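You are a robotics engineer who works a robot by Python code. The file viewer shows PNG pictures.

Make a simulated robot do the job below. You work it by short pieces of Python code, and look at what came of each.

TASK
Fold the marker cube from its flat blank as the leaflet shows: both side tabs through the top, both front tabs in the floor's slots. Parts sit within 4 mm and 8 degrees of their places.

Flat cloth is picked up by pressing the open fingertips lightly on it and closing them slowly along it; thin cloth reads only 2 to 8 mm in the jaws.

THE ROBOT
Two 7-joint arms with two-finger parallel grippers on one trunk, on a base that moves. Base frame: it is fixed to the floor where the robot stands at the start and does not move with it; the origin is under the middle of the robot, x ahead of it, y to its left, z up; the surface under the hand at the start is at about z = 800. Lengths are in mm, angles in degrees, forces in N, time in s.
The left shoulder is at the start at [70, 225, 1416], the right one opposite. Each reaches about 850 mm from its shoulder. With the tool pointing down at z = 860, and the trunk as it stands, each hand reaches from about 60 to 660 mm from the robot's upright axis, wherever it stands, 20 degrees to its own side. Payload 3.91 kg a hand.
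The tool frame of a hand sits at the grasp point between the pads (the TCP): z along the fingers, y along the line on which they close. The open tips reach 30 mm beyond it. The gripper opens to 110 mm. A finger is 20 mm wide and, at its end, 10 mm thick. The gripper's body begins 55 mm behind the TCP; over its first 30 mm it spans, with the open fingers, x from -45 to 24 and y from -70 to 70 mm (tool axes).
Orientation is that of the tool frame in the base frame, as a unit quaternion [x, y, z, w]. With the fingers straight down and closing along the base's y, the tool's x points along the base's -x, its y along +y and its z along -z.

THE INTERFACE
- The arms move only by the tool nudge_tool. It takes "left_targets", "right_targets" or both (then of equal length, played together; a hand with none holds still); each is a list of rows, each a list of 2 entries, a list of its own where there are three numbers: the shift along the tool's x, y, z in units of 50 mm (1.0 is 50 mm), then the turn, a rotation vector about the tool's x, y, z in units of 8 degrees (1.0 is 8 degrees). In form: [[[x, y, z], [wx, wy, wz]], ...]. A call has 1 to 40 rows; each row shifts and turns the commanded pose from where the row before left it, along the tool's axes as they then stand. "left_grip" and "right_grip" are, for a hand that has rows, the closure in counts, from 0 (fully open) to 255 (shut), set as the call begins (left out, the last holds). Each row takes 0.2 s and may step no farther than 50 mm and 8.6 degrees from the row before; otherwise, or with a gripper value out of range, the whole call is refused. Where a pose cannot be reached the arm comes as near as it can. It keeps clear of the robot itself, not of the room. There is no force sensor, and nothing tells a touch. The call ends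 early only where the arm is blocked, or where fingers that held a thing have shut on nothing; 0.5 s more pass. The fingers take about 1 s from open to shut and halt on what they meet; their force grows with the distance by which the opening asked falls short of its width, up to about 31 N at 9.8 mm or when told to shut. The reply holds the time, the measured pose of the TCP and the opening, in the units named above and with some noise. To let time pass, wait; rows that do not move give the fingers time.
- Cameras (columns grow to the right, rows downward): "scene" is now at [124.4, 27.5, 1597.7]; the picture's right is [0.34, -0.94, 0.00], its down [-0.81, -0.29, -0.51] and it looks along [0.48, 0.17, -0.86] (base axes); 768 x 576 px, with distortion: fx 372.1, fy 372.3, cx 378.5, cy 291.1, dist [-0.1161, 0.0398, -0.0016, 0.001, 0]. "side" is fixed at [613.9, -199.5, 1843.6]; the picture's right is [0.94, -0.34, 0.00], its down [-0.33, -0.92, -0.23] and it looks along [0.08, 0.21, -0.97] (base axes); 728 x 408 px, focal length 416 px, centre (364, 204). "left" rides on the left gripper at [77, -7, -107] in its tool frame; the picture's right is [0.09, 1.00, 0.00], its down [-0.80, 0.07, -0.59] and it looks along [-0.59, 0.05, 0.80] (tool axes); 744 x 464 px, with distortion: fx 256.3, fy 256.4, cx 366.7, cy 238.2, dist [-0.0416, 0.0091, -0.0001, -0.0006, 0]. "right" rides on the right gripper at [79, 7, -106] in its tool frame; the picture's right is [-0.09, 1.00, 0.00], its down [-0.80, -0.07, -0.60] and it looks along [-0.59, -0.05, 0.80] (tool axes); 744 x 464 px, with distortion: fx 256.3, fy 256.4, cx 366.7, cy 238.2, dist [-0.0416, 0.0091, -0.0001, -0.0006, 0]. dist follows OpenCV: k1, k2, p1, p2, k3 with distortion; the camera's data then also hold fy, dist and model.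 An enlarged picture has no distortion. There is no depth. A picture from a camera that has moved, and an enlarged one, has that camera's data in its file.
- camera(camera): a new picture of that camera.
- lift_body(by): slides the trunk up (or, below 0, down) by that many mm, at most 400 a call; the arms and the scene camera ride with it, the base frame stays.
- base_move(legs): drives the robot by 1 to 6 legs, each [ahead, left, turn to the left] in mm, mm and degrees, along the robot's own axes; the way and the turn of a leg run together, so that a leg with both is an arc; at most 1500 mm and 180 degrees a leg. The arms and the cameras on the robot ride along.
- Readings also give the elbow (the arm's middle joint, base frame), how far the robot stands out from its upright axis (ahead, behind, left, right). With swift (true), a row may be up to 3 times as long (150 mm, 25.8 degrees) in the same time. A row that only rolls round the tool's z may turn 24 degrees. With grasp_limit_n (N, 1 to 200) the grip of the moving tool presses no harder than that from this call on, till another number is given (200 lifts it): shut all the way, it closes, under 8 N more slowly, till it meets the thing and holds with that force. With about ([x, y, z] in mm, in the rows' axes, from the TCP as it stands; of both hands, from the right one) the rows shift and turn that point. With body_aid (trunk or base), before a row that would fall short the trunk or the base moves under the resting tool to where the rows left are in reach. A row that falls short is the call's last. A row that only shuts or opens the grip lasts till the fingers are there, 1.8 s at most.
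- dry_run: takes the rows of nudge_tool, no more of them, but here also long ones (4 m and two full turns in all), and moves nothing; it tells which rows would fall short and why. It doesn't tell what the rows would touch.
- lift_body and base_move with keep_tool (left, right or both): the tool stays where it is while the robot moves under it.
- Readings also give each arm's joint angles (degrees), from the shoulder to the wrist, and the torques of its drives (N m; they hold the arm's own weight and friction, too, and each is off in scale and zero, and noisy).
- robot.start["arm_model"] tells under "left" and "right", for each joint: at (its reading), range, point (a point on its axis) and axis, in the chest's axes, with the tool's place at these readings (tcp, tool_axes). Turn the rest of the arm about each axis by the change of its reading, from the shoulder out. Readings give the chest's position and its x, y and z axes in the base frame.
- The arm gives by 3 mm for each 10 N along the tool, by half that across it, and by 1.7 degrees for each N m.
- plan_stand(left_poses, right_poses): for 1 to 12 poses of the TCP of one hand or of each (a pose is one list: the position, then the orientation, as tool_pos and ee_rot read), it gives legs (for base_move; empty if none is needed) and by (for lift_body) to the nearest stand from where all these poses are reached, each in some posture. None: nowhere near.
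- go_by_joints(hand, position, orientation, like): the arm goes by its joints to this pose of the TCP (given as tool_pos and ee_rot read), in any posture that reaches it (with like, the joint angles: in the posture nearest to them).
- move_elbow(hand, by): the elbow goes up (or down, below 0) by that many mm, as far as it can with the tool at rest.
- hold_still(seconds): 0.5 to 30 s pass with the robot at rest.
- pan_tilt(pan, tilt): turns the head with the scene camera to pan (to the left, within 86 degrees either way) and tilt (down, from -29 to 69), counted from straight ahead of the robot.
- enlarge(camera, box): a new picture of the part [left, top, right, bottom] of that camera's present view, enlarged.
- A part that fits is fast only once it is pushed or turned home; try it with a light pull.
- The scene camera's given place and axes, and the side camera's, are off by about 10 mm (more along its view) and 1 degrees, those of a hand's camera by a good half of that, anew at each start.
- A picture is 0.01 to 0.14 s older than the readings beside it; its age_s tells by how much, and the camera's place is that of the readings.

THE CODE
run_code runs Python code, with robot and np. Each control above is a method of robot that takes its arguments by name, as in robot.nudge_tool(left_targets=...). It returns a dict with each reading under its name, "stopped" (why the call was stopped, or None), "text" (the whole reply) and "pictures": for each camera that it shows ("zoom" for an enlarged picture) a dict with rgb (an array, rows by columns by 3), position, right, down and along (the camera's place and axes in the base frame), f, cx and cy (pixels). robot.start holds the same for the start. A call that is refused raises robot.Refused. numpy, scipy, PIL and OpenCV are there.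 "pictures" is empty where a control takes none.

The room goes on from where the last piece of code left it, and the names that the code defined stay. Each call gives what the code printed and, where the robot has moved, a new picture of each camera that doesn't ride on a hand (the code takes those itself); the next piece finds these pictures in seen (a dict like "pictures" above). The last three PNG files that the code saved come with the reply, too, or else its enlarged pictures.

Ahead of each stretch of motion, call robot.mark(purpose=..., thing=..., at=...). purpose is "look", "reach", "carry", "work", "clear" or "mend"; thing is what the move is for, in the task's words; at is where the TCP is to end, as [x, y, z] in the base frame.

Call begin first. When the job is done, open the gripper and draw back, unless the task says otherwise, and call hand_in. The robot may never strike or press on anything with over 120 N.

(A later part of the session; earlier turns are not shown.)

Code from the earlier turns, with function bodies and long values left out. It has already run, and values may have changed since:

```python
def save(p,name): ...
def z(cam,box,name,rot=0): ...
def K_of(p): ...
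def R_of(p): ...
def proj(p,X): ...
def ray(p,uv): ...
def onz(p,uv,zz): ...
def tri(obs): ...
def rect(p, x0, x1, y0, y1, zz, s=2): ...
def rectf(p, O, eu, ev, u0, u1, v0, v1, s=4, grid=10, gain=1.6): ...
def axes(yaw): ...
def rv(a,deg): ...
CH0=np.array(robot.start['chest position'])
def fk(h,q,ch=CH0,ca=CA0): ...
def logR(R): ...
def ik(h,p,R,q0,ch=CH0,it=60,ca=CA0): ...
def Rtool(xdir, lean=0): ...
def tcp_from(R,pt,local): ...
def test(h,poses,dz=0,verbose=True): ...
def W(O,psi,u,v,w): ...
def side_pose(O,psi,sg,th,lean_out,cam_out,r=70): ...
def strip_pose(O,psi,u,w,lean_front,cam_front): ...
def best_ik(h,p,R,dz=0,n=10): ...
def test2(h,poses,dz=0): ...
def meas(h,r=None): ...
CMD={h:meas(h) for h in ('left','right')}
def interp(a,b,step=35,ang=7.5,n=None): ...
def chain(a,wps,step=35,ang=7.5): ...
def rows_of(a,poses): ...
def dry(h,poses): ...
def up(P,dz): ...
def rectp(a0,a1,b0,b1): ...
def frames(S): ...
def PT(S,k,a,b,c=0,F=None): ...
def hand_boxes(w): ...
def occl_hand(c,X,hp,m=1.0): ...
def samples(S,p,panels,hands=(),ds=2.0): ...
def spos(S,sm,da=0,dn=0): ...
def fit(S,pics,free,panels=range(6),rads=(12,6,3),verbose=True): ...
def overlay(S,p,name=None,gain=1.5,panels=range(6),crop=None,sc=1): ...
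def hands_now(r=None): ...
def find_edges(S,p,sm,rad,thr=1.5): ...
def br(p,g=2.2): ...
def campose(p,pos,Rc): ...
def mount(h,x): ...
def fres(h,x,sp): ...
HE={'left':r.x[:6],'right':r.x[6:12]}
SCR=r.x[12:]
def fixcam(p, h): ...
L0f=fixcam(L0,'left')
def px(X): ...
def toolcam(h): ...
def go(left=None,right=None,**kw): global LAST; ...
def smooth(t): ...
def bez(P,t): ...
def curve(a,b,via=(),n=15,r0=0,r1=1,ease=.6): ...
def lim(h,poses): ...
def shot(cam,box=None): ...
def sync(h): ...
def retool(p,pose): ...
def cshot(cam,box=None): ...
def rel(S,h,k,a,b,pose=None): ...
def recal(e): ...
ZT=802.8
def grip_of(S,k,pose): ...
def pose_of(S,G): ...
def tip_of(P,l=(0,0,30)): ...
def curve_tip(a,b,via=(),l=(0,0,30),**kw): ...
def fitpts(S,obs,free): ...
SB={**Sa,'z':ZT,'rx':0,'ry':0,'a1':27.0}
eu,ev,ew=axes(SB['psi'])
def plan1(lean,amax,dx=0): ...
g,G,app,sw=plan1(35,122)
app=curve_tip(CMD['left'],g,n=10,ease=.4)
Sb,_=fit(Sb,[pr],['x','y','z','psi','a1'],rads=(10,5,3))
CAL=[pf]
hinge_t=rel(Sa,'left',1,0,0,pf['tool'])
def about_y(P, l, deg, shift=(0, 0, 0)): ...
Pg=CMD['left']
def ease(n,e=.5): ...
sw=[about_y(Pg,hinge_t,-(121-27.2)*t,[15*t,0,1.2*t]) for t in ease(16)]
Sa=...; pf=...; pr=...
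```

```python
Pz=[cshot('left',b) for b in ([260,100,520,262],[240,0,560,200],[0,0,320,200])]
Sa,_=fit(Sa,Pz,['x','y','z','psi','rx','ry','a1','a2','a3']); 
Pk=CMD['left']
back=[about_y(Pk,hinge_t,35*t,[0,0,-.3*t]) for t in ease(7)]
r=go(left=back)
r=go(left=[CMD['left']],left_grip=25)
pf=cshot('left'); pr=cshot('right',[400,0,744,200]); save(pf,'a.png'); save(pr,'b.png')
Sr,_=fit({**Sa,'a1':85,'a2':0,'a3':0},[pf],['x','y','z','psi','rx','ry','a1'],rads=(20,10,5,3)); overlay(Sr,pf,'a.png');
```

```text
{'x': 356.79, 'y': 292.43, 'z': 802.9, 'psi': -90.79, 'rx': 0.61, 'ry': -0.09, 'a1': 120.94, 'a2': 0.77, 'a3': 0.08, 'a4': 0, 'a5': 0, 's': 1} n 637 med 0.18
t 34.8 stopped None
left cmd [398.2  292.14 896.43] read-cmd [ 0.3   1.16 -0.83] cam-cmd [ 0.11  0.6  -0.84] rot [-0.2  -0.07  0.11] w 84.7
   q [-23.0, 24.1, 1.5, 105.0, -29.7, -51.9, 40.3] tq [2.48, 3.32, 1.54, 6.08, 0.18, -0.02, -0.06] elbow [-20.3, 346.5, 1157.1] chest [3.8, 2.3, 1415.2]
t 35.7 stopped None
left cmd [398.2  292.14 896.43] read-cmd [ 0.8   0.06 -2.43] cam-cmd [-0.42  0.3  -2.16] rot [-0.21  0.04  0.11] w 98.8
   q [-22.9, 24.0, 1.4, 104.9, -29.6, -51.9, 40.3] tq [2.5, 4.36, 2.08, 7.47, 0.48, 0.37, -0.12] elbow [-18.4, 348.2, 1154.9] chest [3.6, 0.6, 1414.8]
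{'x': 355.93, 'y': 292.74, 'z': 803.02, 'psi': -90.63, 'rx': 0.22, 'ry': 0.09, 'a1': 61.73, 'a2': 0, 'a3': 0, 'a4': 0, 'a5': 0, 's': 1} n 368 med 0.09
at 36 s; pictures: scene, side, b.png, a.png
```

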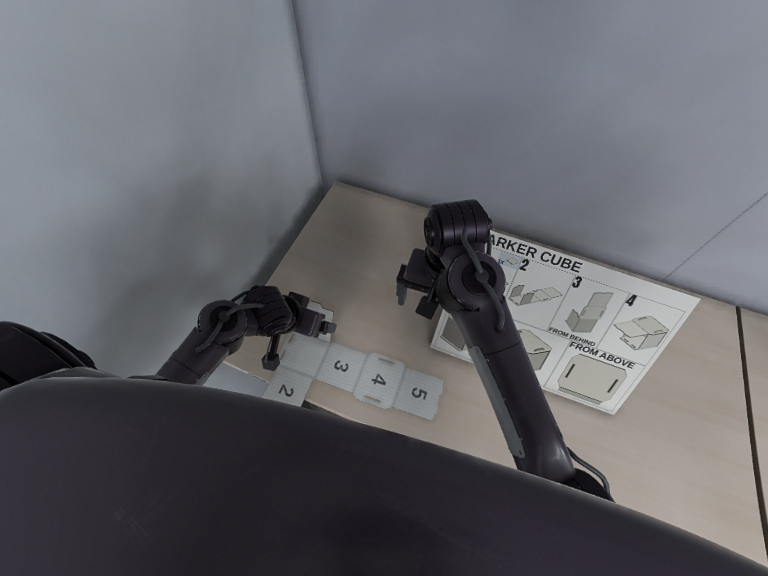

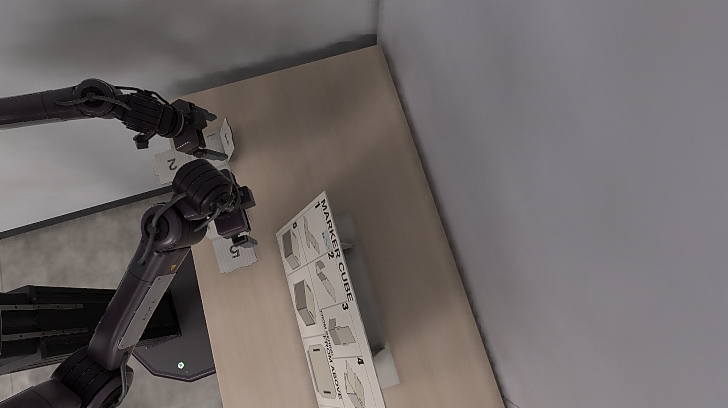

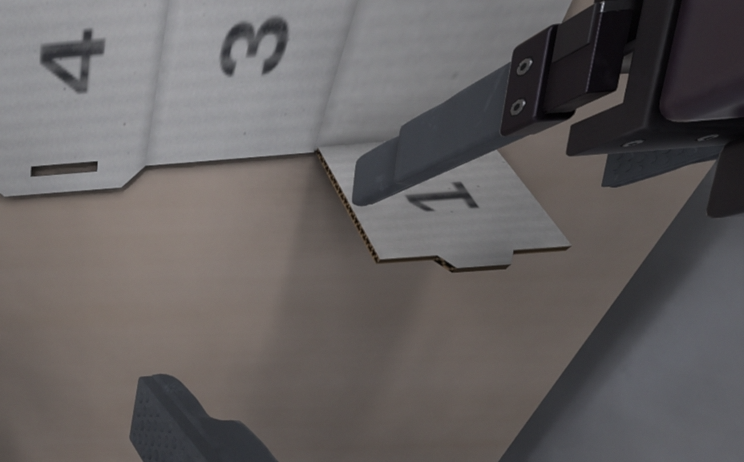

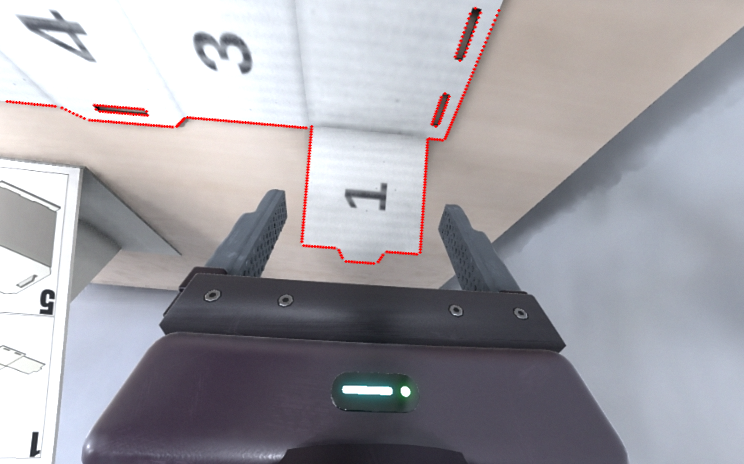

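```python
CAL.append(pf)
Sb,_=fit({**Sb,'x':358,'y':296,'psi':-91.1,'a1':62},[pr],['x','y','z','psi','a1'],rads=(10,5,3))
SB={**Sr,'z':802.8,'rx':0,'ry':0,'x':Sr['x']-1.5,'y':Sr['y']+1}
eu,ev,ew=axes(SB['psi'])
def plan1b(lean,amax):
    R=Rtool(-ev,-lean); g=(PT(SB,1,64,0)-R@[2.5,0,30]+[0,0,-1],R); G=grip_of(SB,1,g)
    app=curve_tip(CMD['left'],g,n=11,ease=.4)
    sw=[pose_of({**SB,'a1':a},G) for a in np.linspace(62,amax,16)[1:]]
    print(lean,'cam end',tip_of(sw[-1],(84,-9,-112)),'body',tip_of(sw[-1],(24,0,-55)),'corner',tip_of(sw[-1],(10,0,30)),'flap end in tool',rel(SB,'left',1,88,0,g))
    return g,G,app,sw
for lean in (36,40,44):
    g,G,app,sw=plan1b(lean,172); dry('left',app+sw)
```

```text
{'x': 357.02, 'y': 295.56, 'z': 800.32, 'psi': -91.15, 'rx': 0.76, 'ry': 0.11, 'a1': 61.01, 'a2': 0, 'a3': 0, 'a4': 0, 'a5': 0, 's': 1} n 231 med 0.06
36 cam end [178.13 286.68 772.09] body [249.35 294.89 814.4 ] corner [334.96 293.95 804.83] flap end in tool [ 6.31 -0.    5.41]
left hand would fall short: row 11 (row 11: joint 3 at its end (1 is at the shoulder); short by 4.0 mm and 4.0 degrees; another posture of the arm reaches the last pose; with body_aid the robot looks for a place from which the rows are in reach)
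40 cam end [175.73 286.71 783.26] body [249.73 294.89 820.5 ] corner [334.46 293.96 804.99] flap end in tool [ 8.02 -0.    5.73]
left hand would fall short: row 10, 11 (row 10: joint 3 at its end (1 is at the shoulder); short by 5.0 mm and 3.0 degrees; another posture of the arm reaches the last pose; with body_aid the robot looks for a place from which the rows are in reach)
44 cam end [174.11 286.72 794.58] body [250.53 294.88 826.57] corner [333.98 293.96 805.19] flap end in tool [ 9.7  -0.    6.18]
left hand would fall short: row 10, 11 (row 10: joint 3 at its end (1 is at the shoulder); short by 5.0 mm and 5.0 degrees; another posture of the arm reaches the last pose; with body_aid the robot looks for a place from which the rows are in reach)
at 36 s; pictures: scene, side
```

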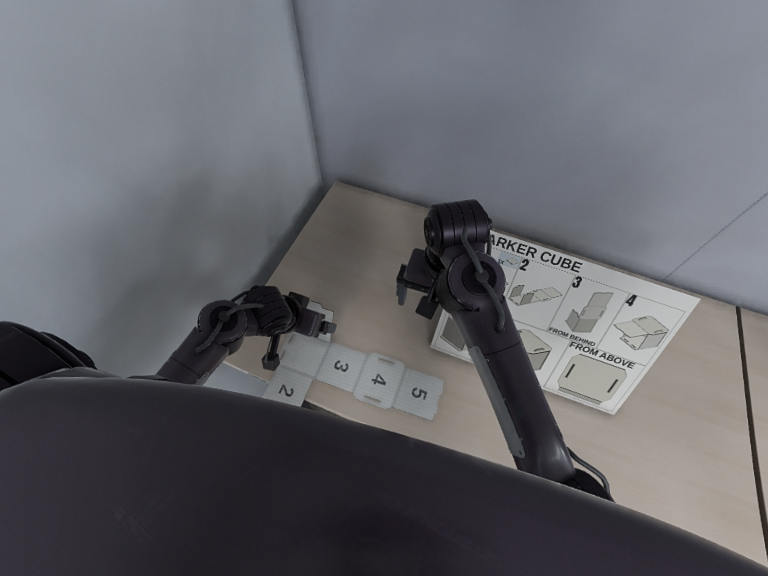

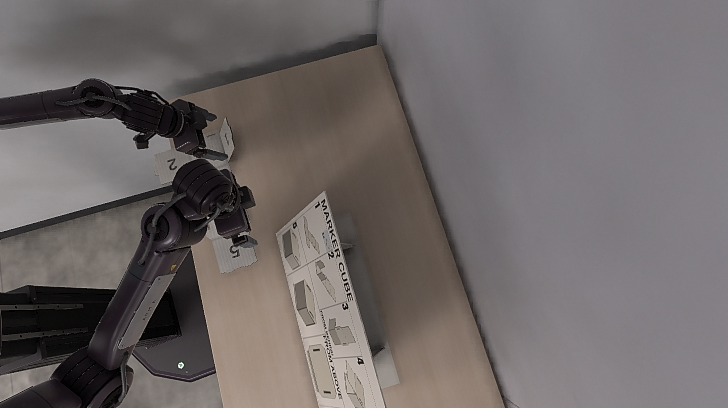

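```python
robot.mark(purpose='reach',thing='side 1, to fold it flat and set its crease',at=g[0].tolist())
LAST=r=robot.move_elbow(hand='left',by=-30); print(r['text'])
for lean in (36,40):
    g,G,app,sw=plan1b(lean,172); dry('left',app+sw)
```

```text
clock: 36.9
left_tool_pos: [399.3, 292.9, 896.6]
left_ee_rot: [0.009, 0.979, -0.003, 0.205]
left_width: 98.8
left_joint angles: [-22.5, 2.0, 14.3, 105.4, -23.5, -58.0, 10.7]
left_joint torques: [2.87, 1.87, -0.48, 8.33, 0.13, 0.29, -0.07]
left_elbow: [-28.5, 239.4, 1131.4]
right_tool_pos: [441.6, 39.3, 1042.9]
right_ee_rot: [0.0, 1.0, 0.0, -0.001]
right_width: 110.0
right_joint angles: [15.6, -8.0, -38.0, 91.9, 10.2, -109.4, 29.0]
right_joint torques: [14.42, -8.32, 1.05, 6.1, 0.12, -0.08, 0.12]
right_elbow: [165.2, -171.8, 1135.1]
trunk travel left (down, up): [-911.0, 29.0]
robot x, y, heading: [1.7, 0.2, -0.2]
stands out: [493.0, 265.0, 358.0, 286.0]
chest position: [4.0, 1.4, 1415.2]
chest axes: [[1.0, 0.0, -0.0026], [0.0, 1.0, -0.0007], [0.0026, 0.0007, 1.0]]
head pan, tilt: [19.8, 59.2]
36 cam end [178.13 286.68 772.09] body [249.35 294.89 814.4 ] corner [334.96 293.95 804.83] flap end in tool [ 6.31 -0.    5.41]
left hand would fall short: row 11 (row 11: joint 3 at its end (1 is at the shoulder); short by 4.0 mm and 4.0 degrees; another posture of the arm reaches the last pose; with body_aid the robot looks for a place from which the rows are in reach)
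40 cam end [175.73 286.71 783.26] body [249.73 294.89 820.5 ] corner [334.46 293.96 804.99] flap end in tool [ 8.02 -0.    5.73]
left hand would fall short: row 10, 11 (row 10: joint 3 at its end (1 is at the shoulder); short by 5.0 mm and 3.0 degrees; another posture of the arm reaches the last pose; with body_aid the robot looks for a place from which the rows are in reach)
at 37 s; pictures: scene, side
```

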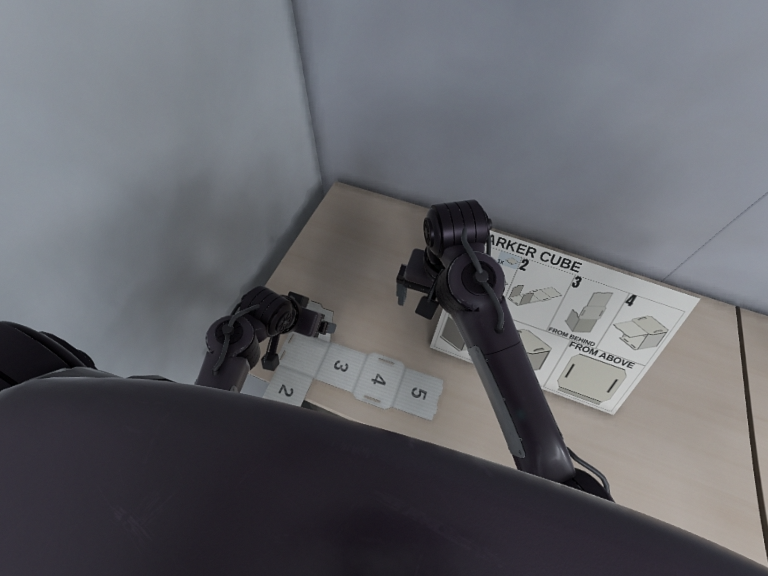

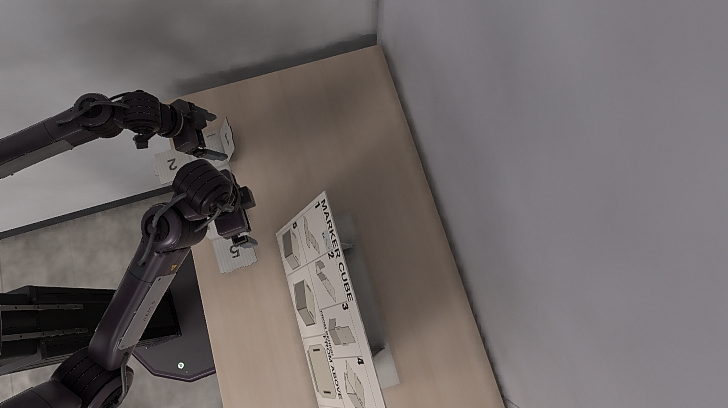

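```python
def track(h,poses,q=None,verbose=True):
    # plain least-norm tracking from the present posture, as a guess of what the arm will do
    q=np.array(LAST[h+'_joint angles'] if q is None else q,float); ch=np.array(LAST['chest position']); out=[]
    for i,(p,R) in enumerate(poses):
        q,ep,er,mg,P=ik(h,p,R,q,ch,it=8); out.append((q,P))
        if verbose: print(i+1,np.round(q),f'err {ep:.0f} {er:.0f} elbow',np.round(P[3]),'j5',np.round(P[4]),'j6',np.round(P[5]))
    return out
for lean in (26,30,33):
    g,G,app,sw=plan1b(lean,170); dry('left',app+sw)
g,G,app,sw=plan1b(30,170); track('left',app+sw);
```

```text
26 cam end [185.6  286.6  752.56] body [250.24 294.88 804.35] corner [336.35 293.94 806.8 ] flap end in tool [ 1.99 -0.    5.12]
every row is in reach
30 cam end [181.67 286.64 763.29] body [249.76 294.89 810.45] corner [335.83 293.94 806.88] flap end in tool [ 3.72 -0.    5.14]
every row is in reach
33 cam end [179.21 286.67 771.5 ] body [249.69 294.89 815.04] corner [335.45 293.95 806.97] flap end in tool [ 5.02 -0.    5.24]
every row is in reach
30 cam end [181.67 286.64 763.29] body [249.76 294.89 810.45] corner [335.83 293.94 806.88] flap end in tool [ 3.72 -0.    5.14]
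1 [-20.   2.  14. 104. -25. -63.  11.] err 0 0 elbow [ -12.  239. 1127.] j5 [ 262.  308. 1084.] j6 [ 335.  293. 1074.]
2 [-16.   1.  15. 102. -27. -69.  12.] err 0 0 elbow [   6.  237. 1122.] j5 [ 280.  309. 1086.] j6 [ 353.  293. 1079.]
3 [-12.   1.  16.  99. -28. -75.  12.] err 0 0 elbow [  27.  233. 1118.] j5 [ 300.  309. 1087.] j6 [ 373.  293. 1082.]
4 [ -8.   0.  16.  96. -29. -82.  12.] err 0 0 elbow [  50.  231. 1115.] j5 [ 323.  309. 1087.] j6 [ 396.  293. 1084.]
5 [ -3.   0.  16.  91. -29. -88.  12.] err 0 0 elbow [  74.  230. 1115.] j5 [ 348.  309. 1086.] j6 [ 421.  293. 1084.]
6 [  2.   0.  16.  86. -28. -94.  12.] err 0 0 elbow [  99.  232. 1116.] j5 [ 372.  308. 1084.] j6 [ 445.  292. 1081.]
7 [  6.   1.  15.  80. -27. -98.  11.] err 0 0 elbow [ 123.  235. 1119.] j5 [ 396.  308. 1080.] j6 [ 470.  292. 1076.]
8 [  11.    2.   14.   73.  -26. -102.   11.] err 0 0 elbow [ 146.  239. 1125.] j5 [ 419.  307. 1076.] j6 [ 492.  292. 1070.]
9 [  15.    3.   13.   67.  -25. -105.   11.] err 0 0 elbow [ 167.  243. 1131.] j5 [ 439.  307. 1071.] j6 [ 512.  292. 1062.]
10 [  19.    3.   12.   60.  -24. -107.   11.] err 0 0 elbow [ 187.  247. 1139.] j5 [ 456.  307. 1067.] j6 [ 529.  292. 1054.]
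11 [  22.    4.   11.   54.  -23. -108.   11.] err 0 0 elbow [ 203.  250. 1146.] j5 [ 470.  306. 1063.] j6 [ 542.  292. 1047.]
12 [  14.    2.   14.   68.  -25. -106.   11.] err 0 0 elbow [ 164.  241. 1130.] j5 [ 436.  307. 1072.] j6 [ 509.  292. 1064.]
13 [   7.    1.   15.   78.  -27. -102.   11.] err 0 0 elbow [ 129.  234. 1121.] j5 [ 402.  308. 1080.] j6 [ 475.  292. 1076.]
14 [  1.  -0.  17.  87. -29. -96.  12.] err 0 0 elbow [  95.  228. 1116.] j5 [ 367.  309. 1085.] j6 [ 441.  293. 1083.]
15 [ -6.  -1.  17.  94. -30. -89.  12.] err 0 0 elbow [  60.  225. 1115.] j5 [ 332.  309. 1088.] j6 [ 405.  293. 1086.]
16 [-12.  -1.  17. 100. -30. -81.  13.] err 0 0 elbow [  25.  226. 1118.] j5 [ 297.  311. 1088.] j6 [ 370.  294. 1084.]
17 [-19.   0.  16. 104. -29. -71.  13.] err 0 0 elbow [ -10.  233. 1126.] j5 [ 262.  311. 1087.] j6 [ 335.  294. 1078.]
18 [-26.   3.  14. 107. -25. -59.  13.] err 0 0 elbow [ -44.  244. 1138.] j5 [ 229.  310. 1082.] j6 [ 301.  294. 1068.]
19 [-32.   4.  13. 109. -20. -48.  12.] err 0 0 elbow [ -72.  250. 1152.] j5 [ 197.  307. 1073.] j6 [ 268.  295. 1054.]
20 [-37.   4.  12. 108. -16. -35.   9.] err 0 0 elbow [ -93.  249. 1165.] j5 [ 168.  302. 1060.] j6 [ 238.  295. 1035.]
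21 [-40.   3.  12. 106. -14. -23.   6.] err 0 0 elbow [-107.  244. 1174.] j5 [ 142.  299. 1045.] j6 [ 210.  295. 1013.]
22 [-42.   2.  12. 102. -13. -10.   4.] err 0 0 elbow [-114.  239. 1179.] j5 [ 120.  297. 1025.] j6 [185. 296. 988.]
23 [-42.   1.  12.  96. -12.   2.   2.] err 0 0 elbow [-114.  237. 1179.] j5 [ 103.  296. 1003.] j6 [164. 296. 959.]
24 [-40.   1.  12.  89. -12.  15.   1.] err 0 0 elbow [-109.  236. 1175.] j5 [ 89. 296. 978.] j6 [146. 296. 928.]
25 [-38.   2.  12.  81. -13.  28.  -1.] err 0 0 elbow [ -97.  238. 1166.] j5 [ 80. 297. 950.] j6 [132. 296. 896.]
26 [-33.   3.  11.  71. -13.  41.  -2.] err 0 0 elbow [ -78.  243. 1155.] j5 [ 77. 298. 921.] j6 [122. 296. 861.]
at 37 s; pictures: scene, side
```

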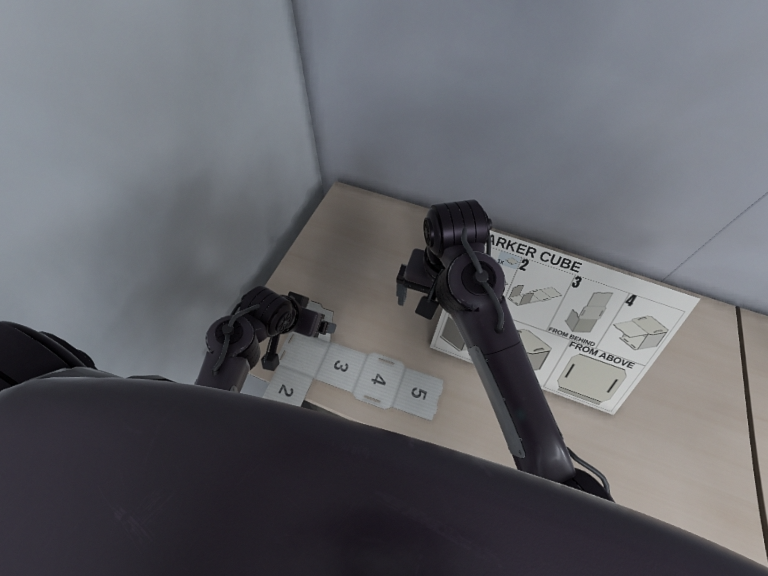

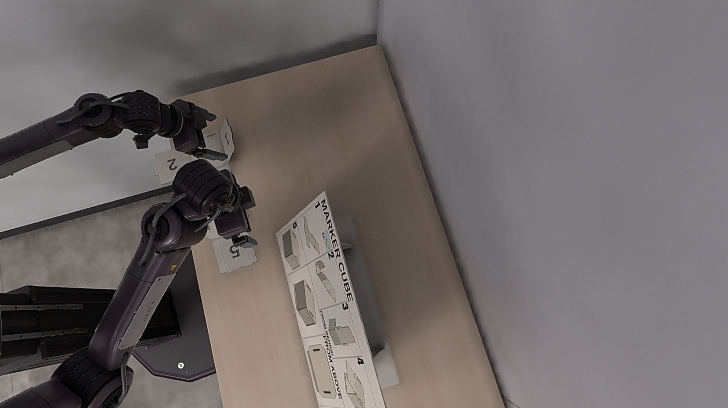

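```python
g,G,app,sw=plan1b(28,170); app=curve_tip(CMD['left'],g,n=9,ease=.4); lim('left',app)
r=go(left=app)
pf=cshot('left'); CAL.append(pf); Sa,_=fit(SB,[pf],['x','y','z','psi','rx','ry','a1']); overlay(Sa,pf,'a.png')
print(rel(Sa,'left',1,88,43,pf['tool']),rel(Sa,'left',1,88,-43,pf['tool']),rel(Sa,'left',1,0,0,pf['tool']))
pr=cshot('right',[400,0,744,200]); Sb,_=fit(Sb,[pr],['x','y','z','psi','a1'],rads=(10,5,3)); save(pr,'b.png')
```

```text
28 cam end [183.54 286.62 757.89] body [249.95 294.89 807.39] corner [336.09 293.94 806.83] flap end in tool [ 2.85 -0.    5.12]
rows 9 max step 6.710791303218655 max turn 6.892641743274142
t 40.9 stopped None
left cmd [446.03 292.73 883.48] read-cmd [ 4.17  0.27 -2.58] cam-cmd [ 3.34  0.86 -1.68] rot [-0.38 -0.2   0.17] w 98.8
   q [62.5, 16.6, -106.5, 25.2, -83.0, 14.8, 98.9] tq [17.48, 0.98, 1.44, -1.01, -0.9, -0.04, -0.03] elbow [327.6, 292.3, 1277.4] chest [6.5, 1.8, 1414.9]
{'x': 351.77, 'y': 293.26, 'z': 801.69, 'psi': -90.86, 'rx': 0.45, 'ry': 0.21, 'a1': 61.13, 'a2': 0, 'a3': 0, 'a4': 0, 'a5': 0, 's': 1} n 560 med 0.09
[ 4.6  41.92  6.5 ] [  4.71 -44.07   7.55] [ 5.62  0.01 95.02]
{'x': 357.21, 'y': 296.01, 'z': 800.32, 'psi': -91.16, 'rx': 0.76, 'ry': 0.11, 'a1': 60.68, 'a2': 0, 'a3': 0, 'a4': 0, 'a5': 0, 's': 1} n 282 med 0.09
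at 41 s; pictures: scene, side, a.png, b.png
```

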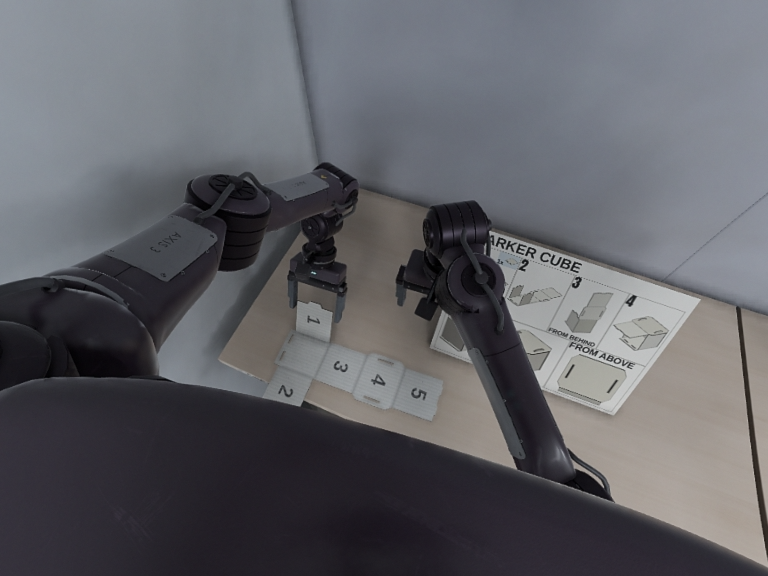

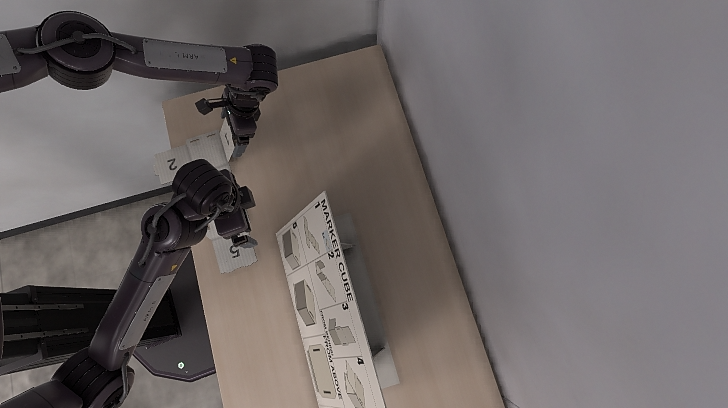

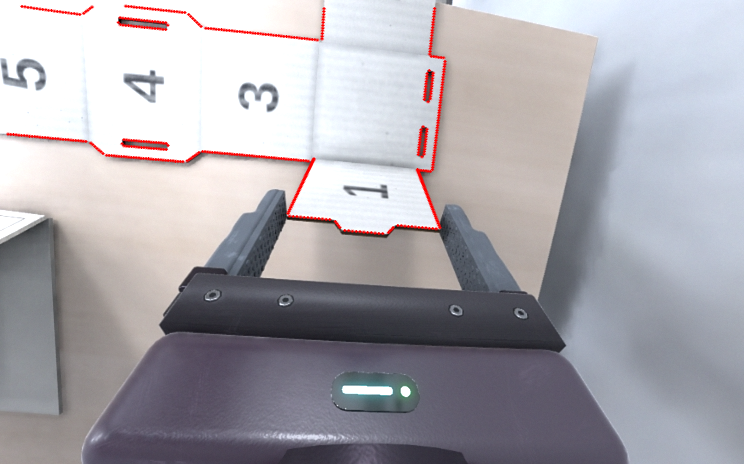

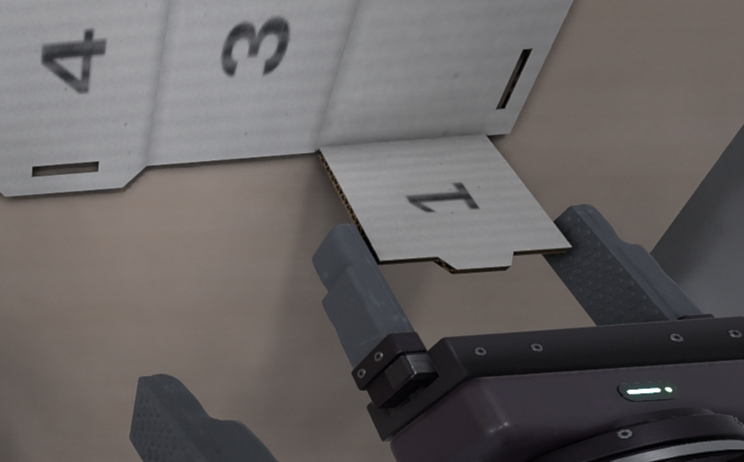

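```python
r=go(left=[CMD['left']],left_grip=255,grasp_limit_n=25)
pf=cshot('left'); Sa,_=fit(Sa,[pf],['x','y','z','psi','rx','ry','a1'])
hinge_t=rel(Sa,'left',1,0,0,pf['tool']); hinge_t[1]=0; print(hinge_t,tip_of(CMD['left'],hinge_t))
Pg=CMD['left']; a_g=61.0
def P1(a): 
    t=min(1,(a-a_g)/50); return about_y(Pg,hinge_t,-(a-a_g),[0,-60*t,(802.9-tip_of(Pg,hinge_t)[2])*t])
sw=[P1(a) for a in np.linspace(61,160,15)[1:]]; lim('left',sw)
d=dry('left',sw+[P1(172)])
if 'every' in d['text']:
    robot.mark(purpose='work',thing='side 1, folded flat to set its crease',at=sw[-1][0].tolist())
    r=go(left=sw[:3]); print(r['stands out'])
```

```text
t 42.5 stopped None
left cmd [446.03 292.73 883.48] read-cmd [ 2.37  0.07 -1.38] cam-cmd [ 2.7  -0.   -0.97] rot [-0.23 -0.19  0.15] w 84.4
   q [62.4, 17.1, -105.8, 26.0, -83.0, 14.1, 99.3] tq [17.49, 0.92, 1.21, -1.33, -0.94, 0.1, -0.15] elbow [325.8, 295.5, 1274.4] chest [6.6, 1.8, 1414.8]
{'x': 351.49, 'y': 293.6, 'z': 802.77, 'psi': -90.55, 'rx': 0.31, 'ry': 0.32, 'a1': 60.76, 'a2': 0, 'a3': 0, 'a4': 0, 'a5': 0, 's': 1} n 525 med 0.08
[ 6.29  0.   94.29] [396.22 293.27 803.17]
rows 14 max step 14.351859197327691 max turn 7.071428571428581
every row is in reach
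t 43.7 stopped None
left cmd [413.6  267.63 895.95] read-cmd [-0.1  -0.53 -0.85] cam-cmd [ 0.43 -1.52  0.18] rot [-0.36  0.08 -0.06] w 84.4
   q [55.5, 47.3, -89.4, 82.7, -67.3, -15.7, 121.3] tq [14.0, 2.44, 5.34, 2.19, -0.21, 0.09, -0.1] elbow [250.3, 431.6, 1289.9] chest [4.8, 2.5, 1415.3]
[514.0, 265.0, 502.0, 284.0]
at 44 s; pictures: scene, side
```

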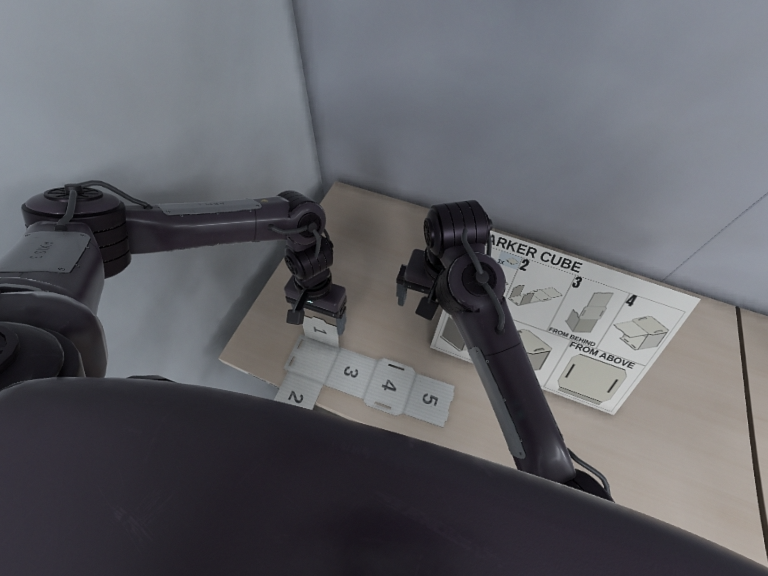

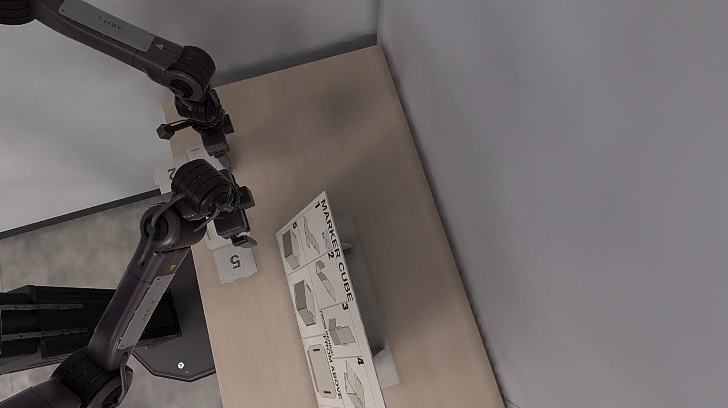

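```python
print('table leg',onz(L0f,(105,58),0))
before={h:toolcam(h)['tool'] for h in CMD}; rb=LAST; 
robot.mark(purpose='carry',thing='the blank, away from the wall',at=(CMD['left'][0]+[0,-110,0]).tolist())
LAST=r=robot.base_move(legs=[[0,-110,0]]); print(r['text'])
for h in CMD:
    c=toolcam(h)['tool']; print(h,c[0]-before[h][0],meas(h)[0]-meas(h,rb)[0],np.degrees(logR(c[1]@CMD[h][1].T)))
```

```text
table leg [ 292.02 -601.04    0.  ]
clock: 45.6
left_tool_pos: [415.6, 155.3, 895.3]
left_ee_rot: [0.007, 0.998, -0.002, -0.06]
left_width: 84.4
left_joint angles: [55.5, 47.6, -89.4, 82.9, -67.3, -15.7, 121.3]
left_joint torques: [12.76, 3.33, 5.02, 1.73, -0.17, 0.1, -0.11]
left_elbow: [250.2, 321.2, 1293.0]
right_tool_pos: [441.1, -73.4, 1042.7]
right_ee_rot: [0.0, 1.0, 0.0, -0.001]
right_width: 110.0
right_joint angles: [15.4, -7.9, -38.2, 92.3, 10.2, -109.5, 29.1]
right_joint torques: [14.94, -8.49, 1.01, 5.6, 0.12, 0.01, 0.03]
right_elbow: [162.6, -282.1, 1135.4]
trunk travel left (down, up): [-910.0, 30.0]
robot x, y, heading: [-0.6, -112.7, 0.2]
stands out: [515.0, 265.0, 501.0, 286.0]
chest position: [5.0, -110.9, 1413.6]
chest axes: [[1.0, -0.0002, -0.0037], [0.0002, 1.0, -0.0003], [0.0037, 0.0003, 1.0]]
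head pan, tilt: [19.8, 59.2]
left [   0.12 -109.17   -0.28] [   2.1 -111.8    0.2] [-0.31  0.07 -0.03]
right [  -0.63 -113.94    0.83] [   0.2 -113.7   -0.5] [ 0.04  0.2  -0.11]
at 46 s; pictures: scene, side
```

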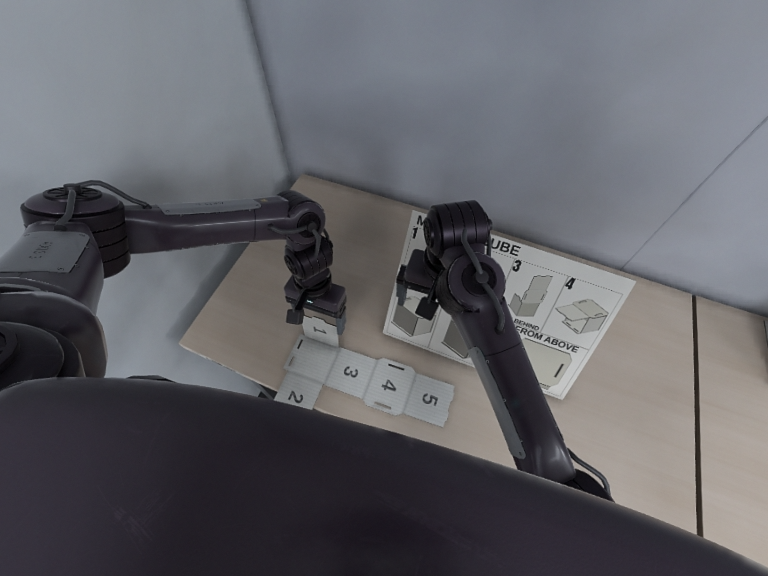

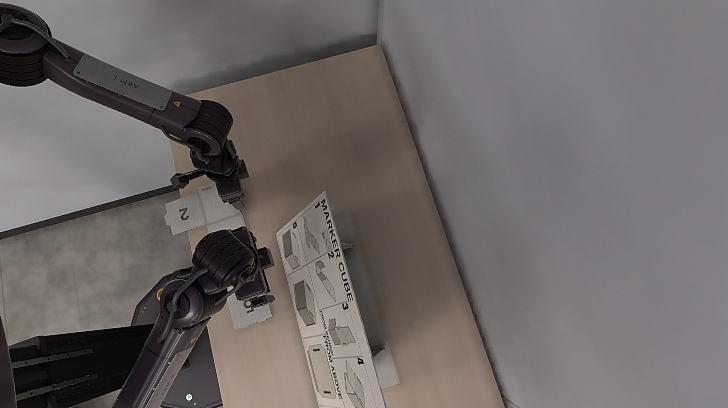

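```python
DB=np.array([0,-112.,0])
for h in CMD: CMD[h]=(CMD[h][0]+DB,CMD[h][1])
CH0=CH0+DB
a_now=61+99*3/14
pf=cshot('left'); Sa,_=fit({**Sa,'y':156,'x':352,'a1':a_now},[pf],['x','y','z','psi','rx','ry','a1'])
print(rel(Sa,'left',1,0,0,pf['tool']))
Pg=CMD['left']; a_g=a_now
def P1(a): 
    t=min(1,abs(a-a_g)/30); return about_y(Pg,hinge_t,-(a-a_g),[0,0,(802.9-tip_of(Pg,hinge_t)[2])*t])
sw=[P1(a_g+(160-a_g)*t) for t in ease(13)]; lim('left',sw)
d=dry('left',sw+[P1(172)])
if 'every' in d['text']:
    robot.mark(purpose='work',thing='side 1, folded flat to set its crease',at=sw[-1][0].tolist())
    r=go(left=sw); print(r['stands out'])
    pr=cshot('right',[380,0,744,230]); save(pr,'a.png')
    pd=cshot('side',[150,150,290,250]); save(pd,'b.png')
    ps_=cshot('scene',[240,320,400,430]); save(ps_,'c.png')
```

```text
{'x': 350.67, 'y': 156.14, 'z': 801.84, 'psi': -90.61, 'rx': 1.01, 'ry': 0.15, 'a1': 80.9, 'a2': 0, 'a3': 0, 'a4': 0, 'a5': 0, 's': 1} n 417 med 0.06
[ 6.68  0.34 94.79]
rows 13 max step 12.312913922782426 max turn 7.470544248650745
every row is in reach
t 48.7 stopped None
left cmd [309.12 156.78 839.54] read-cmd [ 0.38  0.82 -0.44] cam-cmd [-0.93 -0.68  1.23] rot [-0.26  0.08 -0.35] w 84.4
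   q [8.0, 40.5, -107.1, 69.6, 81.1, -17.7, 65.2] tq [1.69, 5.27, -0.38, 2.57, 1.47, 0.16, -0.03] elbow [103.2, 295.1, 1176.6] chest [3.5, -109.2, 1414.9]
[493.0, 265.0, 480.0, 285.0]
at 49 s; pictures: scene, side, a.png, b.png, c.png
```

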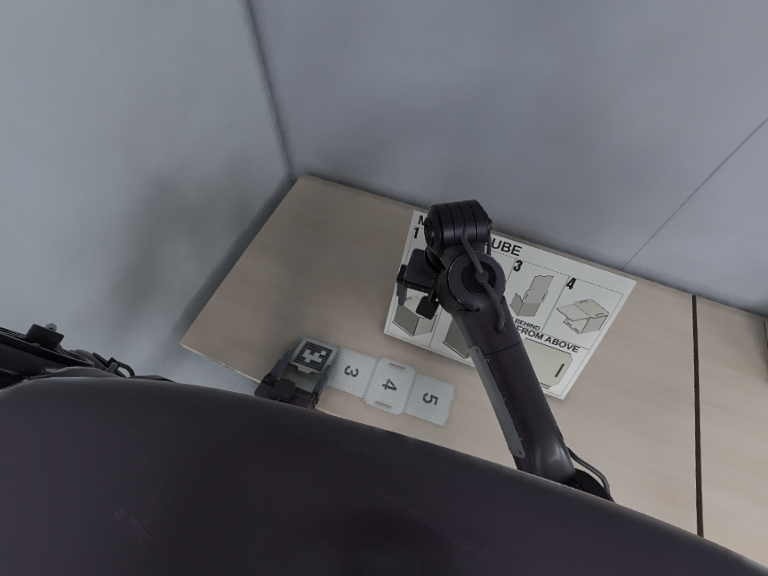

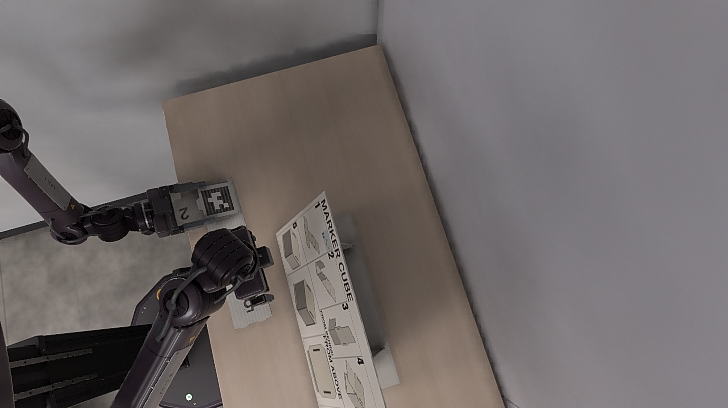

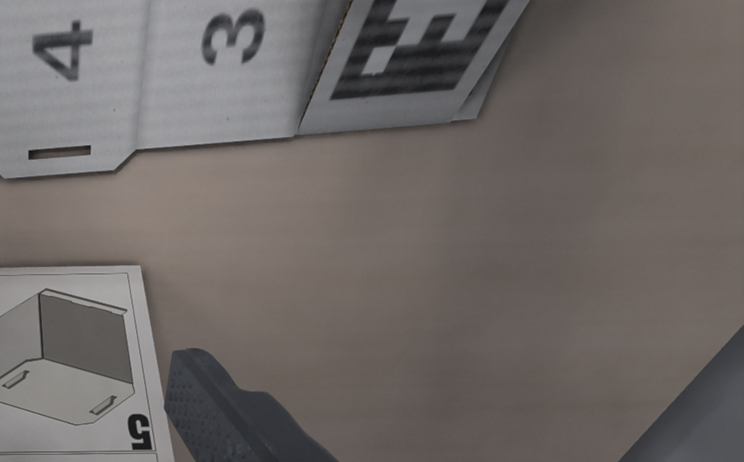

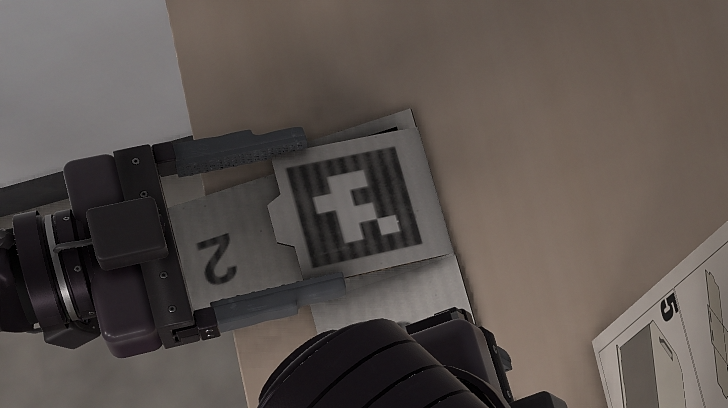

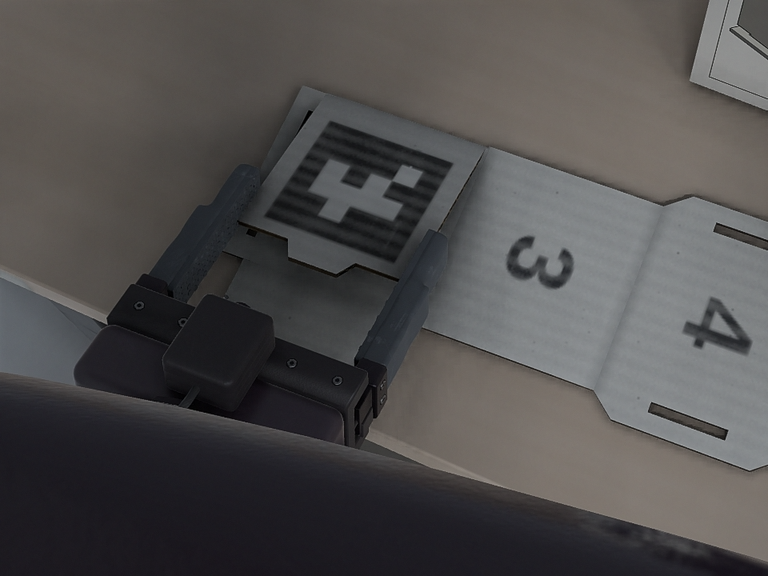

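```python
Sk,_=fit({**Sa,'a1':159,'rx':0,'ry':0,'x':352,'y':153},[ps_],['x','y','z','psi'],panels=[3,4],rads=(25,12,5,3))
Sk,_=fit(Sk,[ps_],['x','y','z','psi','rx','ry','a1'],rads=(10,5,3))
back=[P1(160-70*t) for t in ease(12)]
r=go(left=back)
r=go(left=[CMD['left']],left_grip=25)
pf=cshot('left'); pr=cshot('right',[400,0,744,200]); save(pr,'b.png')
Sr,_=fit({**Sa,'a1':80,'a2':0,'a3':0},[pf],['x','y','z','psi','rx','ry','a1'],rads=(20,10,5,3)); overlay(Sr,pf,'a.png');
```

```text
{'x': 351.87, 'y': 151.38, 'z': 804.13, 'psi': -90.0, 'rx': 0, 'ry': 0, 'a1': 159, 'a2': 0, 'a3': 0, 'a4': 0, 'a5': 0, 's': 1} n 214 med 0.07
{'x': 352.13, 'y': 151.38, 'z': 802.98, 'psi': -90.08, 'rx': 0.1, 'ry': -0.37, 'a1': 159.31, 'a2': 0, 'a3': 0, 'a4': 0, 'a5': 0, 's': 1} n 366 med 0.08
t 52.0 stopped None
left cmd [400.86 155.77 897.4 ] read-cmd [ 1.34 -0.27  1.2 ] cam-cmd [ 1.19 -0.1   1.72] rot [-0.01 -0.12 -0.03] w 84.4
   q [43.3, 53.8, -76.6, 93.0, -62.9, -27.5, 118.3] tq [9.9, 3.47, 4.71, 3.21, 0.13, 0.29, -0.04] elbow [204.8, 342.7, 1277.3] chest [4.6, -109.1, 1414.0]
t 53.2 stopped None
left cmd [400.86 155.77 897.4 ] read-cmd [ 0.34  0.43 -0.1 ] cam-cmd [ 0.49 -0.43  0.48] rot [-0.02 -0.17 -0.11] w 99.9
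   q [43.3, 53.6, -76.6, 92.7, -62.8, -27.4, 118.2] tq [11.08, 4.66, 5.14, 3.11, 0.02, 0.01, -0.08] elbow [204.8, 342.7, 1277.3] chest [4.6, -109.0, 1413.9]
{'x': 352.54, 'y': 156.84, 'z': 800.93, 'psi': -90.65, 'rx': 0.36, 'ry': 0.29, 'a1': 80.95, 'a2': 0, 'a3': 0, 'a4': 0, 'a5': 0, 's': 1} n 442 med 0.06
at 53 s; pictures: scene, side, b.png, a.png
```

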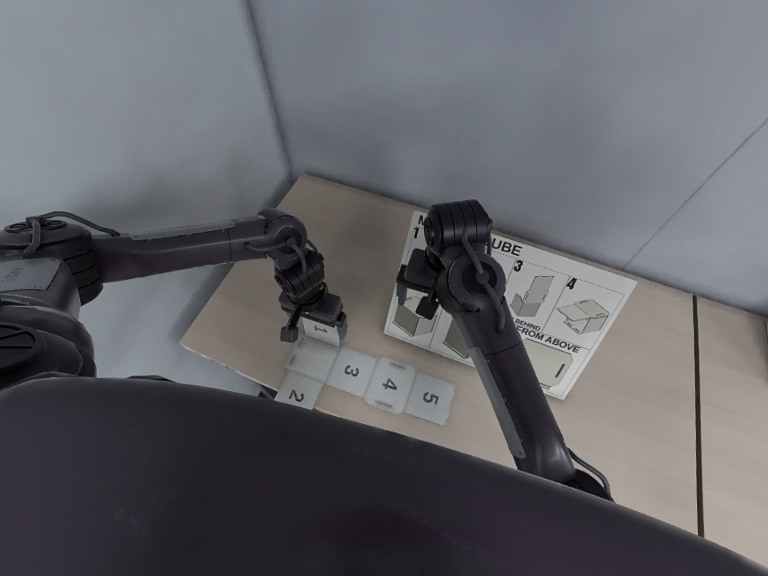

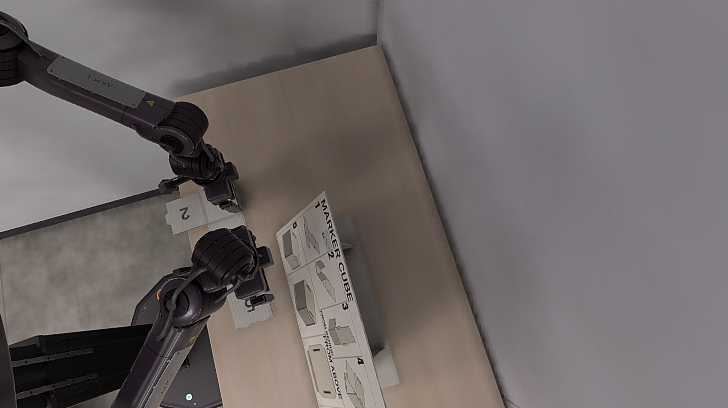

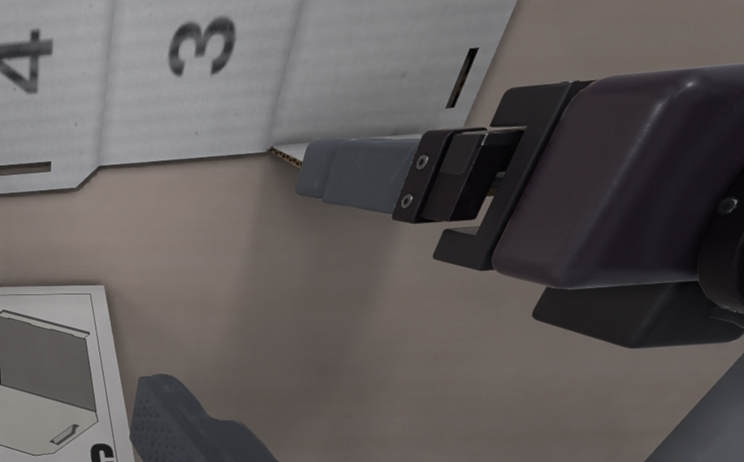

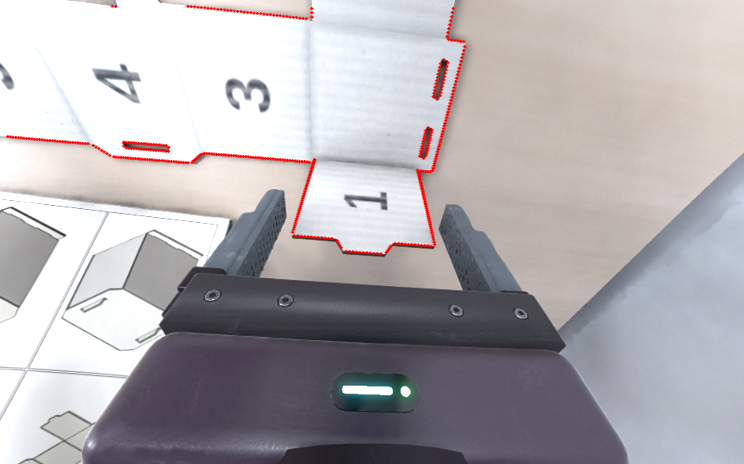

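```python
CAL.append(pf)
# refine the left camera's tilt from the flat table, keeping the fingers' fit
def calres(x):
    old=HE['left']; HE['left']=x[:6]; r=[v*.3 for v in fres('left',x[:6],SCR)]
    for i,(p,sm,uv,n,S) in enumerate(COB):
        S2={**S,**dict(zip(['x','y','z','psi','a1'],x[6+5*i:11+5*i])),'rx':0,'ry':0}
        r+=list(((proj(retool(p,p['tool']),spos(S2,sm))-uv)*n).sum(1)*.5)
    HE['left']=old; return r
SB={**Sr,'z':802.5,'rx':0,'ry':0}
eu,ev,ew=axes(SB['psi'])
ps_=cshot('scene',[170,300,480,470]); save(ps_,'a.png')
Sk,_=fit({**Sk,'a1':81},[ps_],['x','y','z','psi','a1','a2'])
def pinch2(gam,b=-28,a=66):
    c,s=np.cos(np.radians(gam)),np.sin(np.radians(gam)); zt=np.array([-c,s,0]); xt=np.array([-s,-c,0]); R=np.stack([xt,np.cross(zt,xt),zt],1)
    return 2,np.array([a,b,0])-30*zt,R
def tilted(xc,yc,beta,lift=0,psi=-91,**kw):
    # blank whose lip edge rests where it would with the floor's middle at xc,yc
    S={**SB,'x':0,'y':0,'z':0,'psi':psi,'ry':-beta,**kw}; a,_,_=axes(psi)
    o=np.array([xc,yc,801.2+lift])-56*a-PT(S,0,-56,0,-1.5); S.update(x=o[0],y=o[1],z=o[2]); return S
def back_off(P,d): return (P[0]-P[1][:,2]*d,P[1])
G2=pinch2(10); g2=pose_of(SB,G2)
app=curve_tip(CMD['left'],back_off(g2,45),via=[[400,160,960],[180,190,960],[170,195,830]],n=20,r0=.1,r1=.95,ease=.4); lim('left',app)
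seq=[g2]+[pose_of({**SB,'a2':a},G2) for a in (20,45,70,92)]
dry('left',app+seq); track('left',app+seq);
print(np.round([tip_of(p) for p in app]))
```

```text
{'x': 353.89, 'y': 151.38, 'z': 802.65, 'psi': -89.96, 'rx': 0.1, 'ry': -0.37, 'a1': 80.72, 'a2': 0.64, 'a3': 0, 'a4': 0, 'a5': 0, 's': 1} n 602 med 0.08
rows 20 max step 26.676080919663104 max turn 8.84223196297068
every row is in reach
1 [ 44.  55. -76.  94. -65. -27. 119.] err 0 0 elbow [ 206.  348. 1281.] j5 [ 412.  186. 1166.] j6 [ 396.  156. 1099.]
2 [ 44.  56. -75.  97. -66. -27. 121.] err 0 0 elbow [ 202.  353. 1287.] j5 [ 408.  187. 1178.] j6 [ 391.  158. 1111.]
3 [ 44.  59. -76. 103. -65. -32. 121.] err 0 0 elbow [ 194.  361. 1294.] j5 [ 388.  180. 1188.] j6 [ 370.  150. 1122.]
4 [ 43.  62. -78. 110. -64. -38. 120.] err 0 0 elbow [ 183.  369. 1301.] j5 [ 363.  174. 1195.] j6 [ 343.  143. 1129.]
5 [ 42.  65. -80. 116. -60. -46. 117.] err 0 0 elbow [ 170.  378. 1308.] j5 [ 330.  170. 1196.] j6 [ 309.  135. 1133.]
6 [ 39.  69. -84. 122. -50. -55. 109.] err 0 0 elbow [ 153.  387. 1317.] j5 [ 290.  170. 1191.] j6 [ 270.  129. 1132.]
7 [ 38.  74. -95. 128. -22. -64.  86.] err 0 0 elbow [ 132.  397. 1333.] j5 [ 230.  180. 1175.] j6 [ 228.  125. 1124.]
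8 [  46.   70. -127.  128.   41.  -66.   38.] err 0 0 elbow [ 147.  391. 1325.] j5 [ 139.  178. 1135.] j6 [ 184.  123. 1110.]
9 [  43.   56. -142.  122.   84.  -63.    7.] err 7 2 elbow [ 180.  357. 1274.] j5 [  74.  160. 1097.] j6 [ 138.  122. 1088.]
10 [  19.   57. -124.  116.   84.  -47.   -9.] err 37 11 elbow [ 120.  357. 1243.] j5 [  22.  147. 1074.] j6 [  90.  119. 1058.]
11 [  -1.   56. -105.  109.   84.  -33.  -15.] err 33 8 elbow [  63.  353. 1231.] j5 [ -14.  144. 1051.] j6 [  56.  127. 1029.]
12 [-15.  53. -92. 100.  84. -20. -16.] err 23 5 elbow [  21.  341. 1223.] j5 [ -42.  146. 1023.] j6 [ 27. 139. 997.]
13 [-23.  48. -83.  89.  84.  -8. -16.] err 15 3 elbow [ -10.  323. 1213.] j5 [-65. 151. 992.] j6 [  4. 152. 964.]
14 [-27.  42. -76.  77.  84.   2. -15.] err 10 2 elbow [ -31.  300. 1201.] j5 [-82. 158. 959.] j6 [-13. 167. 930.]
15 [-29.  35. -70.  64.  84.  14. -13.] err 8 2 elbow [ -46.  271. 1186.] j5 [-91. 163. 925.] j6 [-24. 181. 897.]
16 [-29.  26. -61.  48.  84.  27.  -9.] err 9 2 elbow [ -53.  232. 1167.] j5 [-93. 166. 892.] j6 [-29. 196. 867.]
17 [-26.  13. -39.  29.  84.  54.  -3.] err 5 1 elbow [ -44.  170. 1142.] j5 [-77. 155. 858.] j6 [-30. 211. 842.]
18 [-24.   7. -15.  25.  70.  81. -16.] err 0 0 elbow [ -30.  148. 1133.] j5 [-47. 156. 848.] j6 [-27. 224. 823.]
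19 [-20.   7.  -8.  20.  57.  91. -29.] err 0 0 elbow [ -12.  148. 1127.] j5 [-32. 170. 843.] j6 [-22. 235. 807.]
20 [-19.   7.  -7.  18.  55.  92. -31.] err 0 0 elbow [  -6.  147. 1125.] j5 [-28. 172. 841.] j6 [-19. 235. 803.]
21 [-15.   7. -13.  18.  61.  85. -26.] err 0 0 elbow [  13.  145. 1121.] j5 [  7. 162. 836.] j6 [ 26. 227. 803.]
22 [  5. -14. -66.   2.  84.  41.  52.] err 296 69 elbow [ 103.   26. 1128.] j5 [121. -32. 849.] j6 [190.  -4. 840.]
23 [ 14. -23. -93.   2.  84.  25. 114.] err 460 128 elbow [ 133.  -21. 1153.] j5 [ 196. -124.  894.] j6 [ 270. -130.  906.]
24 [  -2.  -23. -125.    2.   84.   19.  172.] err 508 158 elbow [  51.  -18. 1145.] j5 [  47. -122.  879.] j6 [ 108. -165.  886.]
25 [ -41.  -23. -147.    2.   84.   16.  172.] err 734 158 elbow [-120.  -13. 1220.] j5 [-288. -120. 1015.] j6 [-246. -180. 1001.]
[[400. 156. 879.]
 [395. 158. 891.]
 [386. 159. 902.]
 [373. 162. 912.]
 [356. 165. 920.]
 [336. 168. 925.]
 [314. 171. 927.]
 [291. 175. 925.]
 [268. 178. 920.]
 [247. 182. 912.]
 [229. 185. 901.]
 [214. 188. 888.]
 [202. 190. 874.]
 [194. 192. 859.]
 [190. 193. 845.]
 [188. 194. 833.]
 [189. 194. 822.]
 [191. 194. 813.]
 [194. 194. 807.]
 [198. 194. 802.]]
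at 53 s; pictures: scene, side, a.png
```

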